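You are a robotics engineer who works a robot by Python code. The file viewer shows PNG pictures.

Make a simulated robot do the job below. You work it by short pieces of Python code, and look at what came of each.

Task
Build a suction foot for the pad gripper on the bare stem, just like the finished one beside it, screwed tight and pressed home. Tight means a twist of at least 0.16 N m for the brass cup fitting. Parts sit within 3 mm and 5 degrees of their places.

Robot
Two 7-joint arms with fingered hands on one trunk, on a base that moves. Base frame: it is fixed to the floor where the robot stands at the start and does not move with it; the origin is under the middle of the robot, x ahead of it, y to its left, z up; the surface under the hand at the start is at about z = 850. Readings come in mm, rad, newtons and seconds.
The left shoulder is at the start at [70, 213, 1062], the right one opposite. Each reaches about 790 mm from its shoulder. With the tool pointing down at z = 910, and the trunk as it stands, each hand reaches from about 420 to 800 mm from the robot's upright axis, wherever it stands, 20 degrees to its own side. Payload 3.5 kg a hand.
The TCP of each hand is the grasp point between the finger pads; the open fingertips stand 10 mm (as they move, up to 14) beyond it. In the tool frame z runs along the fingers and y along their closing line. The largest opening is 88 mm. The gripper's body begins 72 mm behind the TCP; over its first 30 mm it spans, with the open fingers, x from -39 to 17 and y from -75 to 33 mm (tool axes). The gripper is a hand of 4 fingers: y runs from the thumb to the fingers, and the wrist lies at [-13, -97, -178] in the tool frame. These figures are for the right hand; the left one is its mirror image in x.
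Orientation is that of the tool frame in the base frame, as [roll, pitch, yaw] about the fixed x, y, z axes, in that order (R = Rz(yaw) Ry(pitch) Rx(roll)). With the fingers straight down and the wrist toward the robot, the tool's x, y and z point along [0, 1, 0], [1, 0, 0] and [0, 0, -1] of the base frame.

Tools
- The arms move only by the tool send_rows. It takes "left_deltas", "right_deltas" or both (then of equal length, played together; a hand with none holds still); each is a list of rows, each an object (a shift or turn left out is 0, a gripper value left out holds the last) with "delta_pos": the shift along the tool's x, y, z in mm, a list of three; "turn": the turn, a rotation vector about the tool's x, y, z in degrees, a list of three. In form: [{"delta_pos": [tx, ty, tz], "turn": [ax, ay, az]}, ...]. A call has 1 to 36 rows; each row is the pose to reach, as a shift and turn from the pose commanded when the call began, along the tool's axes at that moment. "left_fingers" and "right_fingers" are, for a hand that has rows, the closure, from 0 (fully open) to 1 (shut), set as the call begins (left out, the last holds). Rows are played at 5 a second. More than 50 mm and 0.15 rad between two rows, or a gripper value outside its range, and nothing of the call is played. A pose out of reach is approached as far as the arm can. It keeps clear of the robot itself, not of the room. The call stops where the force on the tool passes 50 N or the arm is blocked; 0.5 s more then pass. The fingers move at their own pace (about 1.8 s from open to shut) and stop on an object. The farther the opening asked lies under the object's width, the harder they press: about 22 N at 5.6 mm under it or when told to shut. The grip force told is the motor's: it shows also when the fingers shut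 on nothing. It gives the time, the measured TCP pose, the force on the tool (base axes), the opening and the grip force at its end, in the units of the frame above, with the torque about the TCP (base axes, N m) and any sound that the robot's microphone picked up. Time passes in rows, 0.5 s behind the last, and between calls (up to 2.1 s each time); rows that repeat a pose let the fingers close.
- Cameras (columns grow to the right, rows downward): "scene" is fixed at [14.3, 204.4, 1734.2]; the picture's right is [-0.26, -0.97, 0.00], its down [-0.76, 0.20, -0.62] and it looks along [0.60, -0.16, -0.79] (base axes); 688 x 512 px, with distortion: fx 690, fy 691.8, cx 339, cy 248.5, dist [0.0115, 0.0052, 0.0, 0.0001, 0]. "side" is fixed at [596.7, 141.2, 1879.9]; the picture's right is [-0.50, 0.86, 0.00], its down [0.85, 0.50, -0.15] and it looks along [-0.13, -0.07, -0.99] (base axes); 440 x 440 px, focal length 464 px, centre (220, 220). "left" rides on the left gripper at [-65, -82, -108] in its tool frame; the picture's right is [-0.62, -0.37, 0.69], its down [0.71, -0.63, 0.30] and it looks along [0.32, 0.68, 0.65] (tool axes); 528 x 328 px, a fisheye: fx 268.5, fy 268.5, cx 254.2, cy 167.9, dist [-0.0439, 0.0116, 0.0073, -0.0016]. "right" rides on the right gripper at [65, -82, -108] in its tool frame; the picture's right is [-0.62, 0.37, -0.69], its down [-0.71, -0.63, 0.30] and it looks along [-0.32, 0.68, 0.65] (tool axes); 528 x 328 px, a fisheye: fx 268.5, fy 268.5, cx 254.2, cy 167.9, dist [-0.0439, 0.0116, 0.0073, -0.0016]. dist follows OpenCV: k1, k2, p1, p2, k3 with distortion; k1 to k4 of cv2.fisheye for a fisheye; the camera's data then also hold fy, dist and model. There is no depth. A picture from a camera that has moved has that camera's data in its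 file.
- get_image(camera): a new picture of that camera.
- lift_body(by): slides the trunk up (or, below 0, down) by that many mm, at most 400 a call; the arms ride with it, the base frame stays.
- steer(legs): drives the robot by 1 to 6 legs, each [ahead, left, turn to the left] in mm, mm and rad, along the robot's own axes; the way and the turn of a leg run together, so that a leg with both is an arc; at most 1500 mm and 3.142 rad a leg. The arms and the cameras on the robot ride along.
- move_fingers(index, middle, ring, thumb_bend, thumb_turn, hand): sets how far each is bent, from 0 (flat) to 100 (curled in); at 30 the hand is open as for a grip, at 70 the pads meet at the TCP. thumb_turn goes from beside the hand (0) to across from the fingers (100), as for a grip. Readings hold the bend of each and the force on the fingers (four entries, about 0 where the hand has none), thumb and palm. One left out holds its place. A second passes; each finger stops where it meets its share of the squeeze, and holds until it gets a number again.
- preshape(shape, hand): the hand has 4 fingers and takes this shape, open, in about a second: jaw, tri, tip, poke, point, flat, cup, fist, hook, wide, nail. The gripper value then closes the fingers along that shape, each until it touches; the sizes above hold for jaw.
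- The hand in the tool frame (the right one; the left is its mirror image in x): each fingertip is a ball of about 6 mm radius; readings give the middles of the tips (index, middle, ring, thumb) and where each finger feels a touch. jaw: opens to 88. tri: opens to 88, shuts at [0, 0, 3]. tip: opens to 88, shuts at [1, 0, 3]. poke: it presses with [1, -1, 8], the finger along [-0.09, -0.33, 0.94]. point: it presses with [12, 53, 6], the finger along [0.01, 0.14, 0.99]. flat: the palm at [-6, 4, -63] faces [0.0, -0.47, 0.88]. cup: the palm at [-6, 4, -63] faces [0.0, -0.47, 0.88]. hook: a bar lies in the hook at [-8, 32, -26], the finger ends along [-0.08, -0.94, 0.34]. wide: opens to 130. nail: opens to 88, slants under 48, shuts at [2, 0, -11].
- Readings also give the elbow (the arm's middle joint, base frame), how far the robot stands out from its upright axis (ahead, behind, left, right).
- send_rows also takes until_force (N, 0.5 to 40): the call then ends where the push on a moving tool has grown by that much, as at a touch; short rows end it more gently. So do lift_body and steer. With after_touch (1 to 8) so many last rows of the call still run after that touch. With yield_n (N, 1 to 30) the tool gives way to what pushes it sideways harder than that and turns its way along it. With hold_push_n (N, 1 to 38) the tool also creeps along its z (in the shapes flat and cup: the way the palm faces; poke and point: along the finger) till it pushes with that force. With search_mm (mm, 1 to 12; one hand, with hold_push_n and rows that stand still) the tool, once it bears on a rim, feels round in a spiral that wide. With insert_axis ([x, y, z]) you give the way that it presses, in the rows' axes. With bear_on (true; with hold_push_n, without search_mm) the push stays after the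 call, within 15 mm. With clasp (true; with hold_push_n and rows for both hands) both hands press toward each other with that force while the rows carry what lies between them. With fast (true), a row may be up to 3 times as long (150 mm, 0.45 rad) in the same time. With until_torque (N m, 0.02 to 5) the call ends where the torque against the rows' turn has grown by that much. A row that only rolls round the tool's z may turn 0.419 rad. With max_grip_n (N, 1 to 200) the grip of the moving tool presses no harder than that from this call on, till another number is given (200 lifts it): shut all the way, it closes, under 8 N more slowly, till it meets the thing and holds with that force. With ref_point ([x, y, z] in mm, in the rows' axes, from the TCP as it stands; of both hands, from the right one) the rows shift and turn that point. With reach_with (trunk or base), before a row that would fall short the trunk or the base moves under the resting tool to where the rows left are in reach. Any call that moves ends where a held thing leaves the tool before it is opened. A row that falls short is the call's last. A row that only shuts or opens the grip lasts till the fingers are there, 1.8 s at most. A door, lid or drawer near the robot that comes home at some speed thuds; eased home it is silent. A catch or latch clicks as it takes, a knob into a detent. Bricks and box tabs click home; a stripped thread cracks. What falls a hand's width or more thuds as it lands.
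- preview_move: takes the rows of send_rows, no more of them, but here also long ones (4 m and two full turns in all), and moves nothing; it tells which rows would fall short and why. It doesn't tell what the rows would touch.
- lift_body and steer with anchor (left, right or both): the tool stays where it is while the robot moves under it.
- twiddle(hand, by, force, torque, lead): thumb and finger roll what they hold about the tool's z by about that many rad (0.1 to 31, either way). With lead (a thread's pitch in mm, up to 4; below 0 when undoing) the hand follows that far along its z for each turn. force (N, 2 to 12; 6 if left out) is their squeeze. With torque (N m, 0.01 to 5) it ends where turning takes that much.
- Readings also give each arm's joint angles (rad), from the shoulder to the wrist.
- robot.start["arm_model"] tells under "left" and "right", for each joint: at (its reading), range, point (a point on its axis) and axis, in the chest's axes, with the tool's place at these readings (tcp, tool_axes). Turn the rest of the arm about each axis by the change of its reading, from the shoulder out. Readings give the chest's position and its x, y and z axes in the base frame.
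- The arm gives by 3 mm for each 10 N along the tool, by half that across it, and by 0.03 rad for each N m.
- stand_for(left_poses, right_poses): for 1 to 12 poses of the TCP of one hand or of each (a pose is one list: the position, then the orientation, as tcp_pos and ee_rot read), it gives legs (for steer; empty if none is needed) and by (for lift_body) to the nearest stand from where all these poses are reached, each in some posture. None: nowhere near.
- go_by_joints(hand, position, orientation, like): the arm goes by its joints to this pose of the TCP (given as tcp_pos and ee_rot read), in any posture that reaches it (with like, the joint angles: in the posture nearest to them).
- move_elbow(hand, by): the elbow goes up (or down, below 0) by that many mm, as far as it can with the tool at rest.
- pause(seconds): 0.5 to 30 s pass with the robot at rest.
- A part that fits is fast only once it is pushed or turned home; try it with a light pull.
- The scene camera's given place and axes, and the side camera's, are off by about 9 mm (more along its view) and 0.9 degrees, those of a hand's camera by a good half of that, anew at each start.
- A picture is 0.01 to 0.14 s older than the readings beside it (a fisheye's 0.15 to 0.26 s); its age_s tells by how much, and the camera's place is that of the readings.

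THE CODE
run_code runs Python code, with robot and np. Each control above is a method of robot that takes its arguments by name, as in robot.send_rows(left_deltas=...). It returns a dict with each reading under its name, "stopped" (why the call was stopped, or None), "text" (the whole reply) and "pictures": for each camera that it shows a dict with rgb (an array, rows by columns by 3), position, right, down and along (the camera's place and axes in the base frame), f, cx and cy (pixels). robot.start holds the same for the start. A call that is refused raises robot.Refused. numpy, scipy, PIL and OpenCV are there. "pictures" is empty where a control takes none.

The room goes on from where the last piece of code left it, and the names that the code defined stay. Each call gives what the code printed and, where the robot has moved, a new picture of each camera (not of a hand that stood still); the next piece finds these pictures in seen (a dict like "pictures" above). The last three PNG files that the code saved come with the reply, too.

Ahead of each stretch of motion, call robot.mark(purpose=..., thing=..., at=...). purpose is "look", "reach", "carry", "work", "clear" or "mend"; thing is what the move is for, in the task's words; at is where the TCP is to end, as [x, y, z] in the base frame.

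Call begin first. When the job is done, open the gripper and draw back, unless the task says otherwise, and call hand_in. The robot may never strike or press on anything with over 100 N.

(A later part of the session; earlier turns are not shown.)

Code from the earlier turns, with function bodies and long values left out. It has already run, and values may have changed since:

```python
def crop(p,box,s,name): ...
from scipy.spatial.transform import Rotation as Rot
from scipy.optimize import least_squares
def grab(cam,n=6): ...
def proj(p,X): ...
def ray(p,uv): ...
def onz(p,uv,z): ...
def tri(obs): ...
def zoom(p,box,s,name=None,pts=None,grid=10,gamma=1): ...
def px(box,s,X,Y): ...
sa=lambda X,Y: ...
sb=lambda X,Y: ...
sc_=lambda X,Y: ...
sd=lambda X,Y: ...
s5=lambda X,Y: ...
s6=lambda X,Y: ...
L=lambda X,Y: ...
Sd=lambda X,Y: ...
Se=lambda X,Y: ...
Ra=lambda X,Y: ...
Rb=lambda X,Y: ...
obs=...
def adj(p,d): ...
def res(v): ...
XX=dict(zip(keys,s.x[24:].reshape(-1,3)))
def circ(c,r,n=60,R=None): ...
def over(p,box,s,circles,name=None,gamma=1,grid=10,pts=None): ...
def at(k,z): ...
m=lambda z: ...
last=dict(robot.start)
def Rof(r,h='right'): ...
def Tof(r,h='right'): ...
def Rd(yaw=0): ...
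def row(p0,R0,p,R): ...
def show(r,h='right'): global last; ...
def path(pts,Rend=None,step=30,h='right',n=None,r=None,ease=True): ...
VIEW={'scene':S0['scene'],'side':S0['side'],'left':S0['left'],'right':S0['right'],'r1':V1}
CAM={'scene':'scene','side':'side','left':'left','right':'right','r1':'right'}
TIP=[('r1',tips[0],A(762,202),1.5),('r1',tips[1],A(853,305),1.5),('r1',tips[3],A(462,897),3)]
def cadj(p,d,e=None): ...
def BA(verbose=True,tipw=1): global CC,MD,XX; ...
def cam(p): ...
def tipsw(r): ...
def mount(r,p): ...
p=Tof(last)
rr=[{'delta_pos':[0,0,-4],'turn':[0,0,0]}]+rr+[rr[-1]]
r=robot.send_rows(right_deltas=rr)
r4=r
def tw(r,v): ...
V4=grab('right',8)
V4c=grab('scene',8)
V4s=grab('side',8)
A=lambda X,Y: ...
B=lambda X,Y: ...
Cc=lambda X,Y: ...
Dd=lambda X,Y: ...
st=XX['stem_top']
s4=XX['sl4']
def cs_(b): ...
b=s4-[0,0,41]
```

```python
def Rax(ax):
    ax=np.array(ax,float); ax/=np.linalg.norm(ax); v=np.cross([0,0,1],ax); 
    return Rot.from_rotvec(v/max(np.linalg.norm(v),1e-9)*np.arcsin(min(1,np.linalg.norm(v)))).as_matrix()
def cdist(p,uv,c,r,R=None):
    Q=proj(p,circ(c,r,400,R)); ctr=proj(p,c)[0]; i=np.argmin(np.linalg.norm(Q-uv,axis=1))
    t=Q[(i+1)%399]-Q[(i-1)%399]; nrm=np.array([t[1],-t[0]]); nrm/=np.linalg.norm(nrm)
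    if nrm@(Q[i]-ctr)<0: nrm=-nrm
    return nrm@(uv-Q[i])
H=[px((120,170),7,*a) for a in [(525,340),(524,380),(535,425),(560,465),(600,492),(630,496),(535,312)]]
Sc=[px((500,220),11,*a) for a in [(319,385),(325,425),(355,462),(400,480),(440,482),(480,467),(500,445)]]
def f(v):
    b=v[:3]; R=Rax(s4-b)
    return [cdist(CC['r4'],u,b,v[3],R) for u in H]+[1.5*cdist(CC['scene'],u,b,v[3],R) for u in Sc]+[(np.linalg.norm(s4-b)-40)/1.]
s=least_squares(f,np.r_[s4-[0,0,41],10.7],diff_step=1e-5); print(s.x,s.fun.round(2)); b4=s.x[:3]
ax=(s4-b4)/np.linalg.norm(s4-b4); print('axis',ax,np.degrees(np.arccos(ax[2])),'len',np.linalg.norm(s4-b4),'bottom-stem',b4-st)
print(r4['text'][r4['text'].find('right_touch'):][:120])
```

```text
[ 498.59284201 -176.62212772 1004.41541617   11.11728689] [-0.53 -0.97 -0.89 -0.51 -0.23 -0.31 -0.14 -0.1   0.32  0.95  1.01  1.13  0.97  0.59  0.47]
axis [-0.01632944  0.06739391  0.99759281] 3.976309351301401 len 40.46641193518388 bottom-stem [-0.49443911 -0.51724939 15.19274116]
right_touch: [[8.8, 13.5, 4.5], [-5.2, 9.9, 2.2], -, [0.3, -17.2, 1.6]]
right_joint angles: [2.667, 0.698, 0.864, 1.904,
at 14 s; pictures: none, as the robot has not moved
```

```python
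def align_rows(r,b,ax,target,dzs,nal=3):
    # b: held part's lower centre, ax: its up axis; target: xy; dzs: descents
    p0,R0=Tof(r),Rof(r); Rc=Rot.from_matrix(Rax(ax).T).as_rotvec(); rows=[]
    for i,dz in enumerate(dzs):
        a=min(1,(i+1)/nal); Ri=Rot.from_rotvec(a*Rc).as_matrix()
        bi=np.array([b[0]+a*(target[0]-b[0]),b[1]+a*(target[1]-b[1]),b[2]-dz])
        rows.append(row(p0,R0,bi+Ri@(p0-b),Ri@R0))
    return rows
dzs=[3,6,9,12,15,18,21,24,27,30,34,39]+list(np.arange(44,110,5))+[111]
rr=align_rows(r4,b4,ax,st[:2],dzs)
r=robot.send_rows(right_deltas=rr,until_force=4); show(r); r5=r
V5=grab('right',4); zoom(V5,(120,130,330,310),5,'a.png')
```

```text
t 19.5 stopped None
  tcp_pos [504.9, -177.7, 929.8]
  ee_rot [3.139, -0.071, 1.925]
  contact_force [-0.2, -0.7, 1.1]
  torque [-0.02, 0.02, 0.0]
  gripper_width 22.5
  grasp_force 13.9
  finger forces [9.5, 5.5, 0.0, 0.1, 13.7, 0.1]
  fingertips [[8.1, 17.0, 2.9], [-7.3, 12.9, 2.9], [-21.3, -2.8, -55.2], [-0.5, -21.7, 2.0]]
  bend [61.0, 64.0, 100.0, 55.0, 100.0]
  | right joints allow a turn about the tool's z of: [2.269, -3.665]
at 20 s; pictures: scene, right, side, a.png
```

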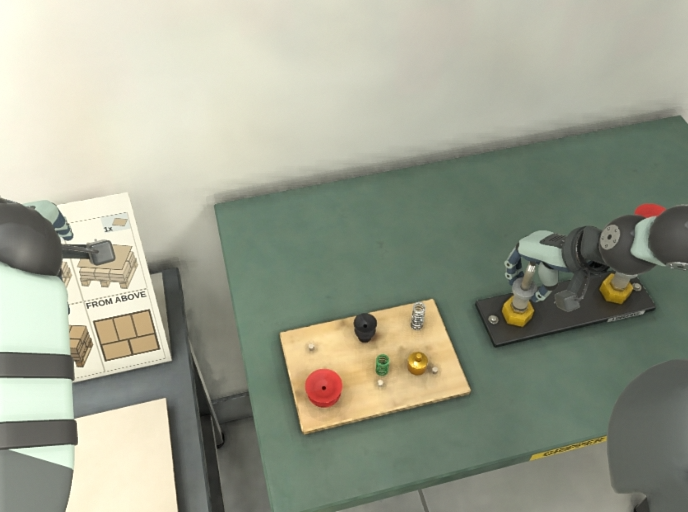

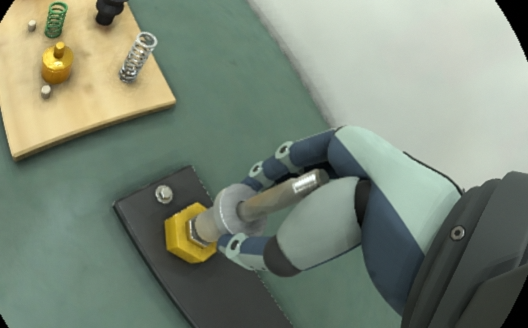

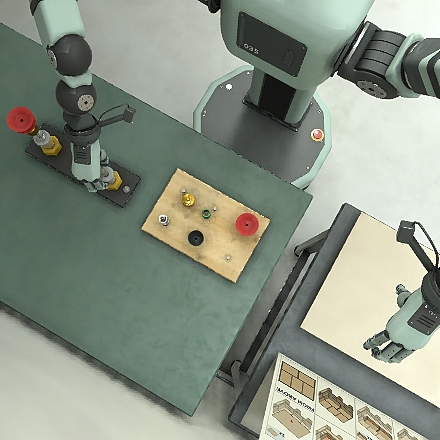

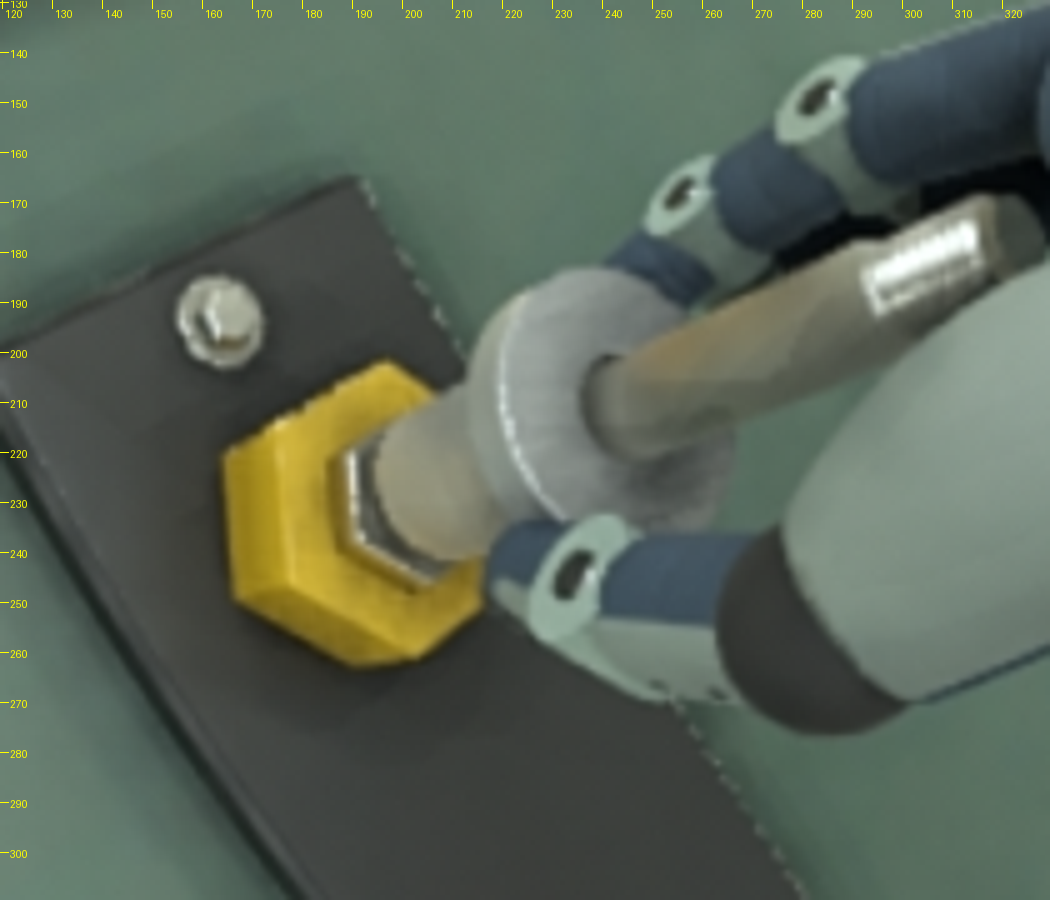

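```python
def vrows(dzs,r=None,dxy=(0,0)):
    r=r or last; p0,R0=Tof(r),Rof(r)
    return [row(p0,R0,p0+np.array([dxy[0],dxy[1],-d]),R0) for d in dzs]
r=robot.send_rows(right_deltas=vrows([2,4,5.5,7]),until_force=2.5); show(r); r6=r
V6=grab('right',6); zoom(V6,(0,0,190,170),5,'a.png'); zoom(V6,(120,130,340,310),5,'b.png')
```

```text
t 20.7 stopped None
  tcp_pos [504.4, -178.1, 924.2]
  ee_rot [3.137, -0.071, 1.925]
  contact_force [-0.6, -0.9, 0.0]
  torque [-0.03, -0.02, -0.01]
  gripper_width 22.5
  grasp_force 13.8
  finger forces [9.3, 5.3, 0.1, 0.0, 13.5, 0.0]
  fingertips [[8.1, 17.0, 2.9], [-7.3, 12.9, 2.9], [-21.3, -2.8, -55.2], [-0.5, -21.7, 2.0]]
  bend [61.0, 64.0, 100.0, 55.0, 100.0]
  | right joints allow a turn about the tool's z of: [2.269, -3.665]
at 21 s; pictures: scene, right, side, a.png, b.png
```

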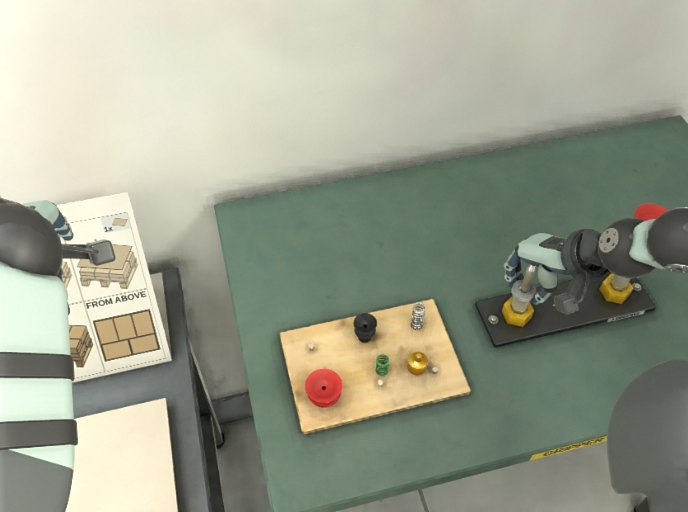

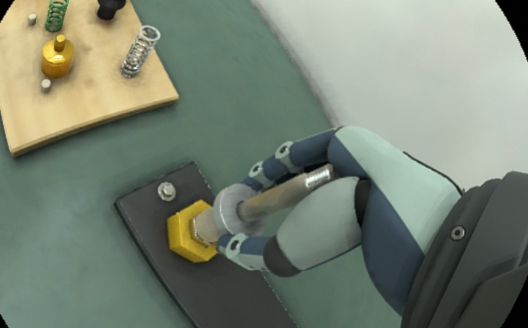

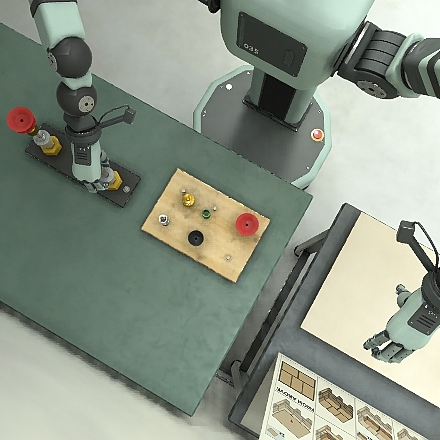

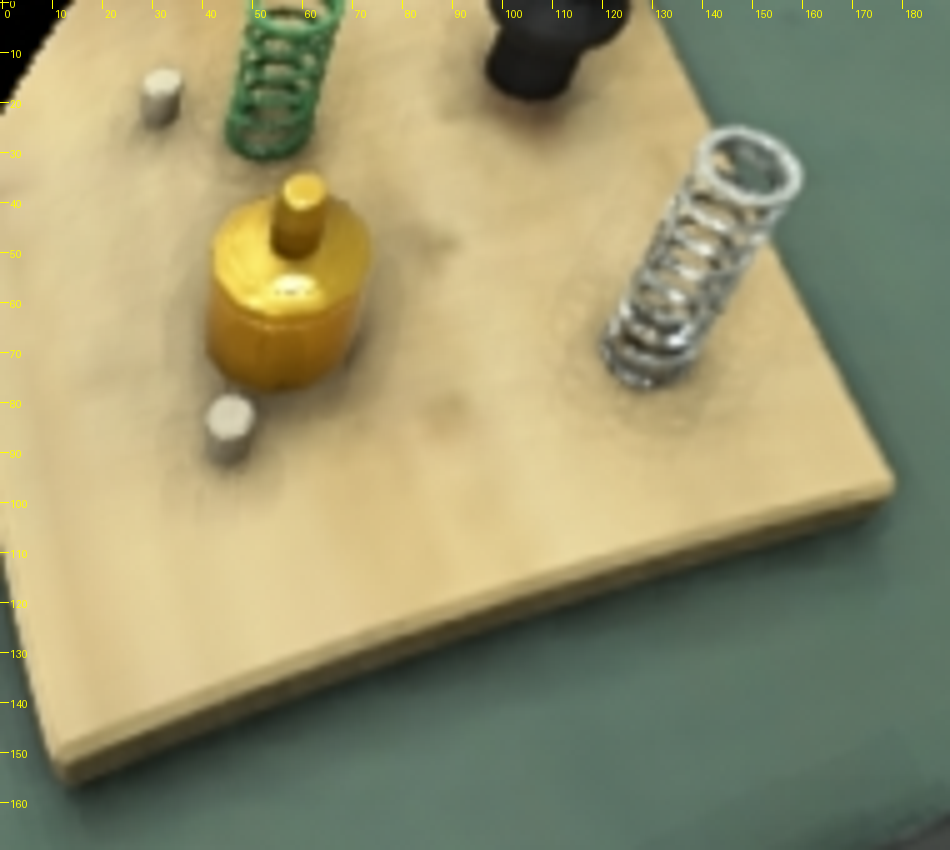

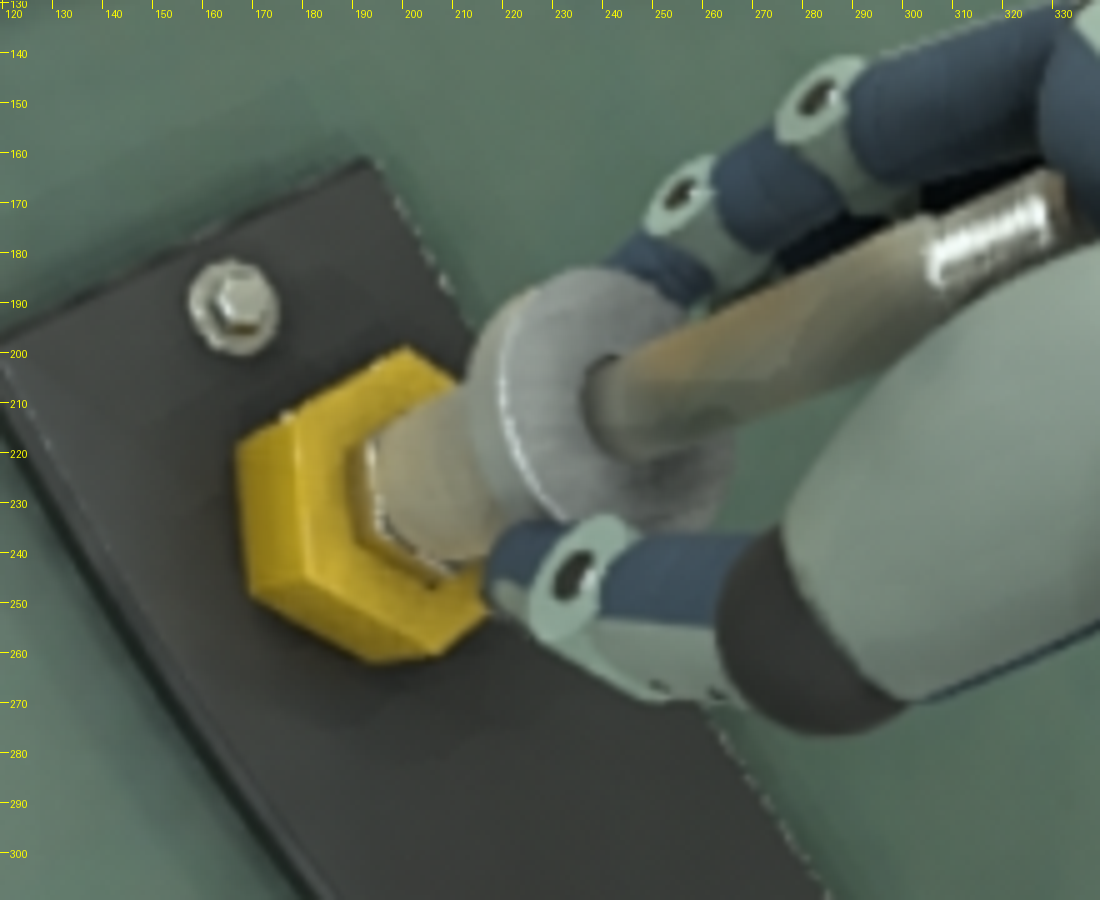

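```python
A=lambda X,Y:px((0,0),5,X,Y); B=lambda X,Y:px((120,130),5,X,Y)
VIEW['r6']=V6; CAM['r6']='right'
obs['spring_top']['r6']=A(748,167); obs['barb_top']['r6']=A(304,188); obs['peg1']['r6']=A(163,82); obs['peg2']['r6']=A(231,413); obs['tray_fr']['r6']=A(897,478); obs['tray_nr']['r6']=A(54,752); obs['screwL']['r6']=B(244,299)
BA(verbose=False)
for k in ['spring_top','barb_top','stem_top','red_hole','tray_fr','model_flange','model_hole']: print(k,XX[k].round(1),{c:np.round(proj(CC[c],XX[k])[0]-uv,1).tolist() for c,uv in obs[k].items()})
print(MD['right'])
sp=XX['spring_top']
robot.mark(purpose='clear',thing='grey sleeve',at=[504,-178,1020])
r=robot.send_rows(right_deltas=[{}],right_fingers=0.42); show(r)
p=Tof(r)
robot.mark(purpose='reach',thing='silver spring',at=[float(sp[0]),float(sp[1]),894])
rr=path([[p[0],p[1],1075],[sp[0],sp[1],1040],[sp[0],sp[1],935]],Rd(20),step=34)
W=[np.round(Tof(last)+Rof(last)@np.array(q['delta_pos'])).tolist() for q in rr]; print(W)
```

```text
spring_top [521.9 -27.3 905.8] {'scene': [0.0, 0.3], 'left': [0.0, 0.1], 'side': [0.0, 0.3], 'right': [-0.0, 0.1], 'r4': [0.1, 0.3], 'r6': [0.1, -0.3]}
barb_top [455.9  -6.1 890.8] {'scene': [-0.1, 0.2], 'left': [0.0, -0.1], 'side': [0.3, -0.1], 'r4': [0.2, 0.3], 'r6': [0.0, -0.1]}
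stem_top [ 500.6 -176.8  987.9] {'scene': [0.0, 0.2], 'side': [0.1, -0.2], 'right': [0.2, -0.2]}
red_hole [442.4 132.3 888.8] {'scene': [0.0, 0.2], 'left': [0.0, 0.1], 'side': [-0.1, 0.2], 'r1': [0.1, -0.1], 'r2': [-0.0, 0.1], 'r4': [-0.1, -0.1]}
tray_fr [560.7 -66.5 858.6] {'scene': [-0.2, 0.3], 'left': [-0.2, -0.3], 'side': [-0.2, -0.2], 'right': [-0.5, -0.4], 'r4': [-0.6, -0.3], 'r6': [0.5, 0.6]}
model_flange [ 500.2 -336.6  925.5] {'scene': [0.1, -0.1], 'right': [-0.2, 0.1], 'side': [-0.1, 0.2]}
model_hole [ 500.4 -337.  1025.8] {'scene': [-0.1, 0.1], 'right': [0.1, 0.0], 'side': [0.1, 0.1]}
[-0.4172692   1.33737126 -6.16456645 -0.00304526  0.00076114  0.00014406]
t 22.4 stopped None
  tcp_pos [504.3, -177.9, 924.3]
  ee_rot [3.137, -0.072, 1.924]
  contact_force [-0.2, 0.4, -0.5]
  torque [-0.04, 0.01, -0.01]
  gripper_width 50.7
  grasp_force 0.1
  finger forces [0.1, 0.0, 0.0, 0.1, 0.1, 0.0]
  fingertips [[8.1, 31.4, 4.1], [-7.2, 31.1, 3.1], [-21.1, -6.9, -46.1], [-0.3, -33.2, 1.5]]
  bend [47.0, 47.0, 95.0, 48.0, 100.0]
  | right joints allow a turn about the tool's z of: [2.269, -3.665]
[[504.0, -178.0, 935.0], [504.0, -178.0, 951.0], [504.0, -178.0, 972.0], [504.0, -177.0, 996.0], [505.0, -174.0, 1024.0], [506.0, -161.0, 1051.0], [510.0, -132.0, 1061.0], [513.0, -100.0, 1057.0], [517.0, -70.0, 1047.0], [520.0, -45.0, 1031.0], [521.0, -32.0, 1007.0], [522.0, -28.0, 982.0], [522.0, -27.0, 961.0], [522.0, -27.0, 945.0], [522.0, -27.0, 935.0]]
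at 22 s; pictures: scene, right, side
```

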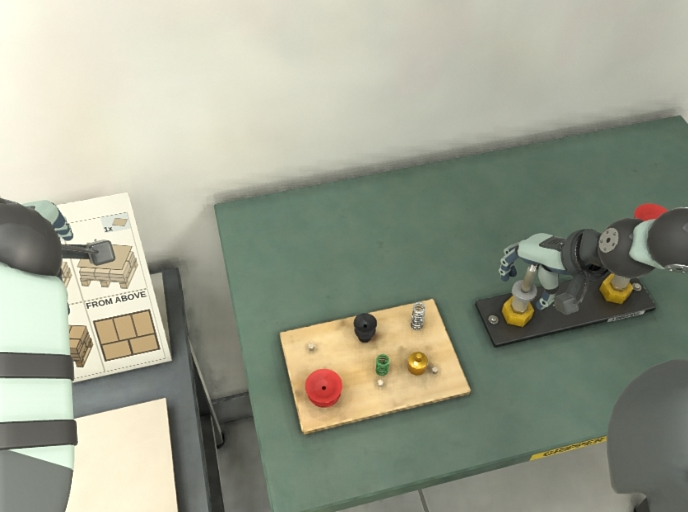

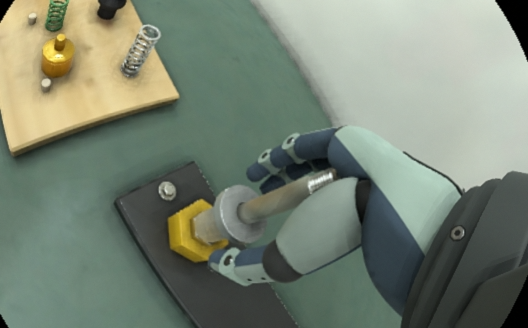

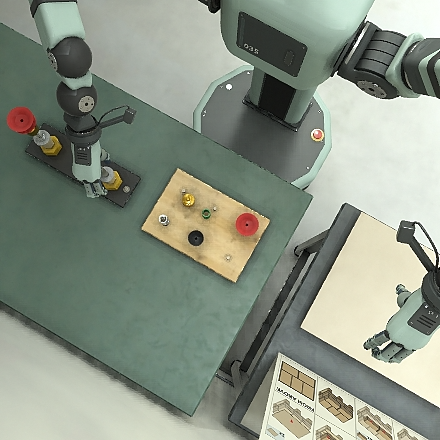

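```python
rr=path([[p[0],p[1],1045],[sp[0],sp[1],1010],[sp[0],sp[1],894]],Rd(20),step=32); rr.append(rr[-1])
print([np.round(Tof(last)+Rof(last)@np.array(q['delta_pos'])).tolist() for q in rr])
r=robot.send_rows(right_deltas=rr,right_fingers=0.5); show(r); r7=r
V7=grab('right',6)
over(cam(V7),(170,140,320,290),7,[(sp,8.7),(sp,7),([sp[0],sp[1],858.6],8.7)],'a.png',pts=proj(cam(V7),tipsw(r)))
print('spring top in tool',Rof(r).T@(sp-Tof(r)))
```

```text
[[504.0, -178.0, 934.0], [504.0, -178.0, 949.0], [504.0, -178.0, 969.0], [505.0, -176.0, 993.0], [506.0, -167.0, 1018.0], [508.0, -143.0, 1031.0], [512.0, -113.0, 1030.0], [515.0, -84.0, 1022.0], [518.0, -57.0, 1009.0], [521.0, -37.0, 988.0], [522.0, -29.0, 963.0], [522.0, -28.0, 939.0], [522.0, -27.0, 919.0], [522.0, -27.0, 904.0], [522.0, -27.0, 894.0], [522.0, -27.0, 894.0]]
t 26.4 stopped None
  tcp_pos [520.6, -29.2, 891.7]
  ee_rot [3.14, 0.003, 1.918]
  contact_force [0.5, 0.1, 0.4]
  torque [0.02, 0.0, -0.01]
  gripper_width 43.7
  grasp_force 0.1
  finger forces [0.0, 0.0, 0.1, 0.0, 0.0, 0.1]
  fingertips [[6.3, 27.9, 3.6], [-6.5, 27.7, 2.8], [-21.1, -6.9, -46.1], [-0.4, -28.2, 2.5]]
  bend [50.0, 50.0, 95.0, 51.0, 100.0]
  | right joints allow a turn about the tool's z of: [1.222, -3.491]
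spring top in tool [  1.27567311   1.84718033 -14.14043651]
at 26 s; pictures: scene, right, side, a.png
```

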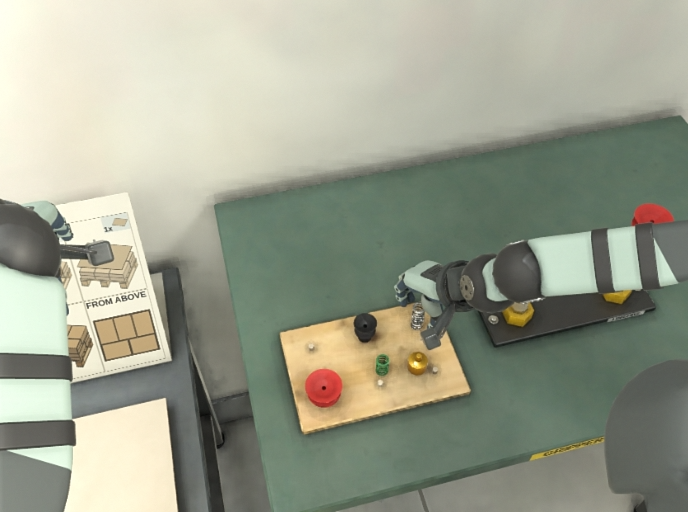

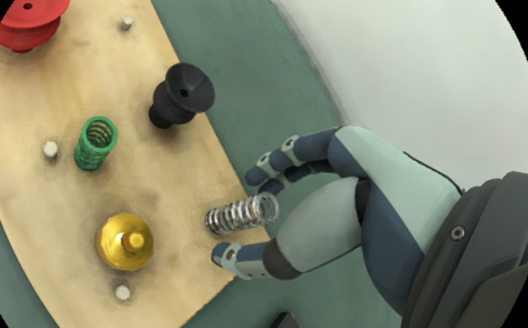

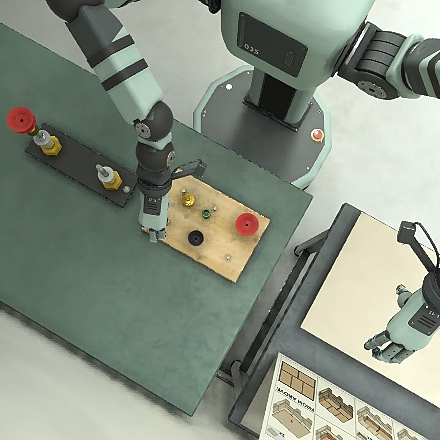

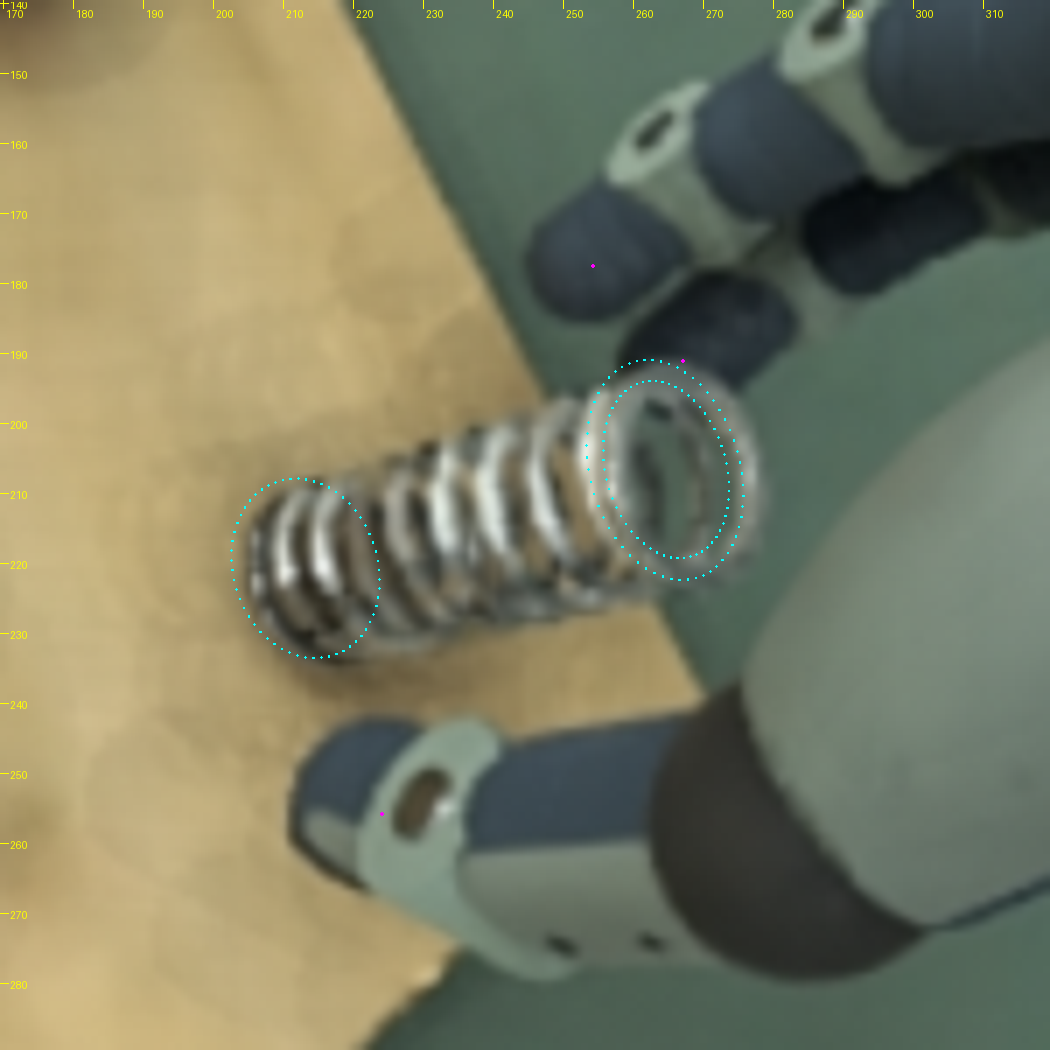

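```python
zoom(V7,(0,0,230,328),4,'a.png',grid=20)
```

```text
at 26 s; pictures: a.png
```

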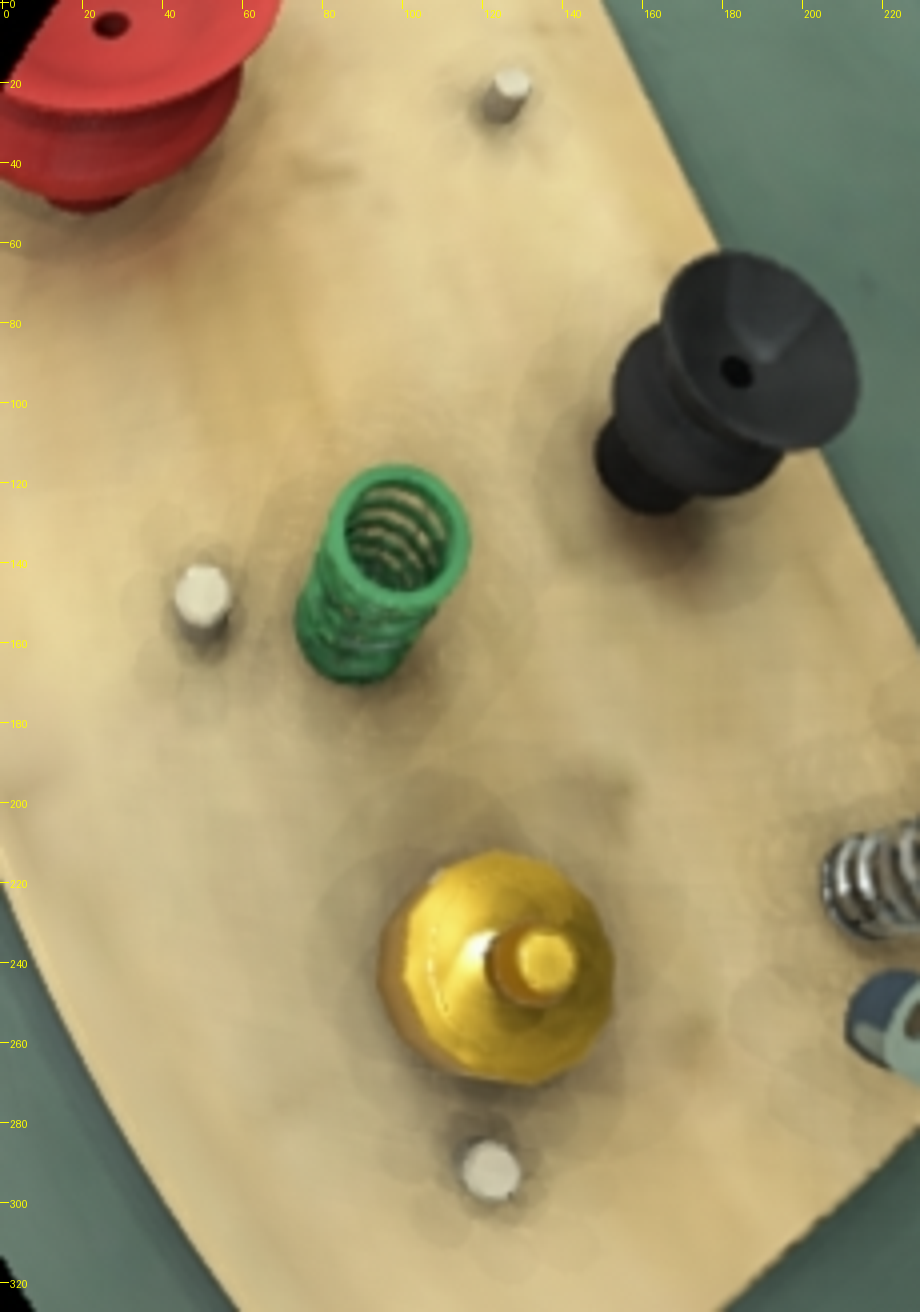

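```python
A=lambda X,Y:px((0,0),4,X,Y); B=lambda X,Y:px((170,140),7,X,Y)
VIEW['r7']=V7; CAM['r7']='right'
obs['spring_top']['r7']=B(670,471); obs['barb_top']['r7']=A(546,960); obs['peg1']['r7']=A(203,594); obs['peg2']['r7']=A(491,1172); obs['green_top']['r7']=A(398,536); obs['black_hole']['r7']=A(737,372); obs['red_hole']['r7']=A(111,24)
TIP+= [('r7',tipsw(r7)[0],B(585,260),1.5),('r7',tipsw(r7)[3],B(380,805),3)]
BA(verbose=False)
for k in ['spring_top','barb_top','stem_top','red_hole','tray_fr','model_flange','model_hole']: print(k,XX[k].round(1),{c:np.round(proj(CC[c],XX[k])[0]-uv,1).tolist() for c,uv in obs[k].items()})
print(MD['right'])
def intool(view,r,X):
    # point in the tool frame as that view's fitted camera sees it
    p=CC[view]; q=cam(VIEW[view]); d=X-p['position']; c=[d@p[a] for a in ['right','down','along']]
    Xq=q['position']+c[0]*q['right']+c[1]*q['down']+c[2]*q['along']
    return Rof(r).T@(Xq-Tof(r))
print(intool('r7',r7,XX['spring_top']), mount(r7,V7))
```

```text
spring_top [522.  -27.7 905.8] {'scene': [-0.2, 0.3], 'left': [-0.1, 0.2], 'side': [0.1, 0.4], 'right': [-0.0, -0.0], 'r4': [0.1, 0.2], 'r6': [0.0, -0.2], 'r7': [0.1, 0.2]}
barb_top [455.9  -7.  891.2] {'scene': [0.1, -0.0], 'left': [0.1, -0.3], 'side': [0.2, -0.2], 'r4': [0.3, 0.3], 'r6': [0.2, -0.2], 'r7': [-0.3, -0.1]}
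stem_top [ 500.6 -177.3  988.3] {'scene': [0.0, 0.2], 'side': [0.1, -0.3], 'right': [0.2, -0.2]}
red_hole [442.4 131.8 889. ] {'scene': [-0.1, 0.1], 'left': [-0.1, 0.1], 'side': [-0.0, 0.2], 'r1': [0.2, -0.1], 'r2': [0.1, 0.0], 'r4': [-0.1, -0.3], 'r7': [-0.3, 0.1]}
tray_fr [560.8 -67.1 858.9] {'scene': [-0.2, 0.2], 'left': [-0.2, -0.3], 'side': [-0.2, -0.1], 'right': [-0.5, -0.4], 'r4': [-0.6, -0.3], 'r6': [0.5, 0.6]}
model_flange [ 500.3 -337.2  925.9] {'scene': [0.1, -0.1], 'right': [-0.2, 0.1], 'side': [-0.0, 0.2]}
model_hole [ 500.4 -337.6 1026.1] {'scene': [-0.1, 0.1], 'right': [0.2, 0.0], 'side': [0.1, 0.1]}
[-0.35956578  1.64326446 -6.4702635  -0.00265537  0.00226489 -0.0004293 ]
[  0.34812215   1.98055003 -14.00990164] (array([  65.26,  -79.68, -106.82]), array([-0.3244,  0.6837,  0.6538]), array([-0.6199,  0.3684, -0.6929]))
at 26 s; pictures: none, as the robot has not moved
```

```python
r=robot.send_rows(right_deltas=[{'delta_pos':[0.3,2.5,0]}]*9,right_fingers=1.0,max_grip_n=9); show(r); r8=r
def touch(r):
    t=r['text']; i=t.find('right_touch'); return t[i:t.find('\n',i)] if i>=0 else None
print(touch(r))
V8=grab('right',6); sp=XX['spring_top']
over(cam(V8),(170,140,320,290),7,[(sp,8.7),(sp,7),([sp[0],sp[1],858.6],8.7)],'a.png',pts=proj(cam(V8),tipsw(r)))
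```

```text
t 28.7 stopped None
  tcp_pos [523.6, -27.7, 892.2]
  ee_rot [3.14, 0.003, 1.918]
  contact_force [-0.4, 0.4, 0.5]
  torque [-0.01, 0.02, 0.0]
  gripper_width 9.8
  grasp_force 5.9
  finger forces [3.2, 2.2, 0.0, 0.0, 4.5, 0.1]
  fingertips [[8.2, 10.4, 3.3], [-6.4, 6.3, 3.2], [-21.3, -5.9, -48.9], [-0.6, -14.9, 2.0]]
  bend [66.0, 70.0, 97.0, 63.0, 100.0]
  | right joints allow a turn about the tool's z of: [1.222, -3.491]
right_touch: [[6.8, 5.4, 2.7], [-2.3, 4.0, 3.6], -, [0.4, -9.2, 3.4]]
at 29 s; pictures: scene, right, side, a.png
```

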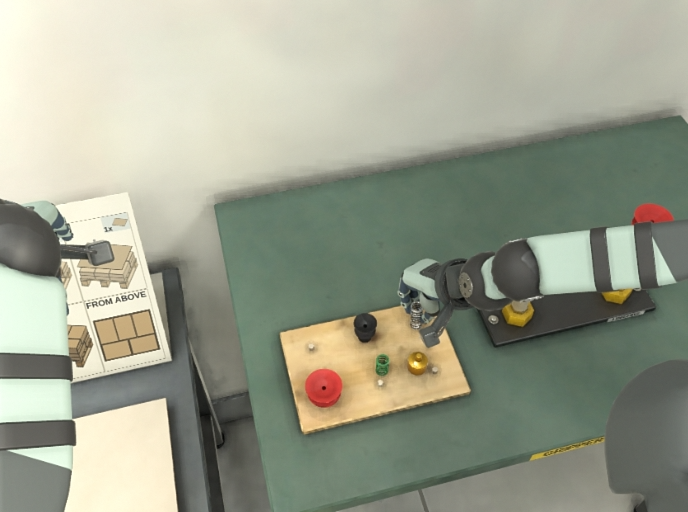

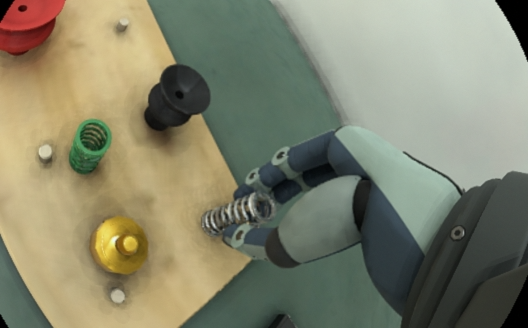

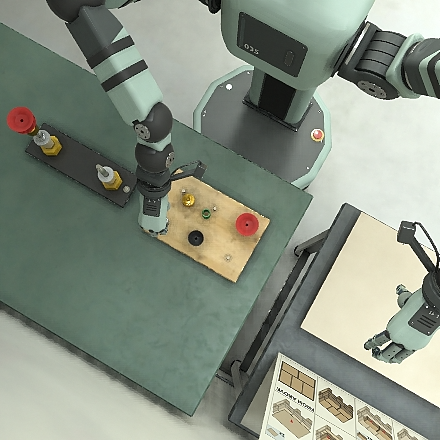

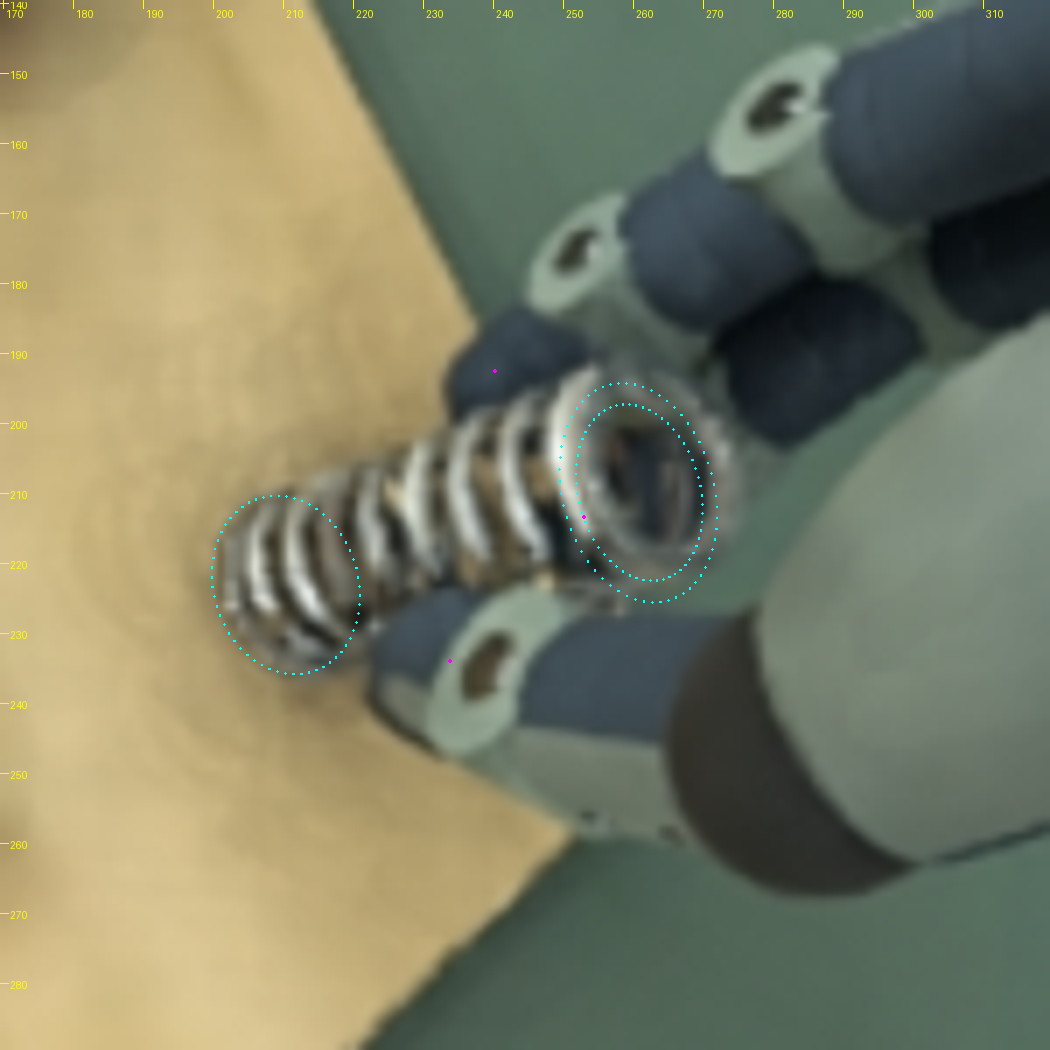

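```python
robot.mark(purpose='carry',thing='silver spring onto the stem',at=[501,-177.5,960])
p=Tof(last)
rr=path([[p[0],p[1],1060],[501,-178,1070],[501,-178,1036]],Rd(20),step=30)
rr=[{'delta_pos':[0,0,-3],'turn':[0,0,0]}]+rr+[rr[-1]]
print([np.round(Tof(last)+Rof(last)@np.array(q['delta_pos'])).tolist() for q in rr])
r=robot.send_rows(right_deltas=rr); show(r); r9=r; print(touch(r))
V9=grab('right',8); V9c=grab('scene',8); V9s=grab('side',8)
zoom(V9,(120,170,290,280),7,'a.png')
zoom(V9c,(505,215,575,290),13,'b.png')
zoom(V9s,(65,135,135,200),14,'c.png')
```

```text
[[524.0, -28.0, 895.0], [524.0, -28.0, 901.0], [524.0, -28.0, 915.0], [524.0, -28.0, 934.0], [524.0, -28.0, 956.0], [523.0, -29.0, 980.0], [523.0, -32.0, 1006.0], [522.0, -41.0, 1033.0], [519.0, -60.0, 1052.0], [515.0, -86.0, 1063.0], [511.0, -112.0, 1066.0], [507.0, -136.0, 1066.0], [504.0, -158.0, 1065.0], [502.0, -174.0, 1058.0], [501.0, -178.0, 1045.0], [501.0, -178.0, 1036.0], [501.0, -178.0, 1036.0]]
t 32.6 stopped None
  tcp_pos [500.3, -178.9, 1034.4]
  ee_rot [3.136, -0.003, 1.916]
  contact_force [-0.3, 1.1, -0.1]
  torque [0.04, -0.02, 0.03]
  gripper_width 8.0
  grasp_force 6.3
  finger forces [4.5, 1.2, 0.1, 0.1, 5.0, 0.0]
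  fingertips [[8.2, 10.4, 3.3], [-8.1, 5.1, 3.3], [-22.1, -2.6, -56.0], [-1.8, -14.1, 2.3]]
  bend [66.0, 70.0, 100.0, 64.0, 100.0]
  | right joints allow a turn about the tool's z of: [1.745, -2.618]
right_touch: [[6.7, 7.2, 2.4], [-3.0, 4.1, 2.6], -, [0.5, -8.4, 3.4]]
at 33 s; pictures: scene, right, side, a.png, b.png, c.png
```

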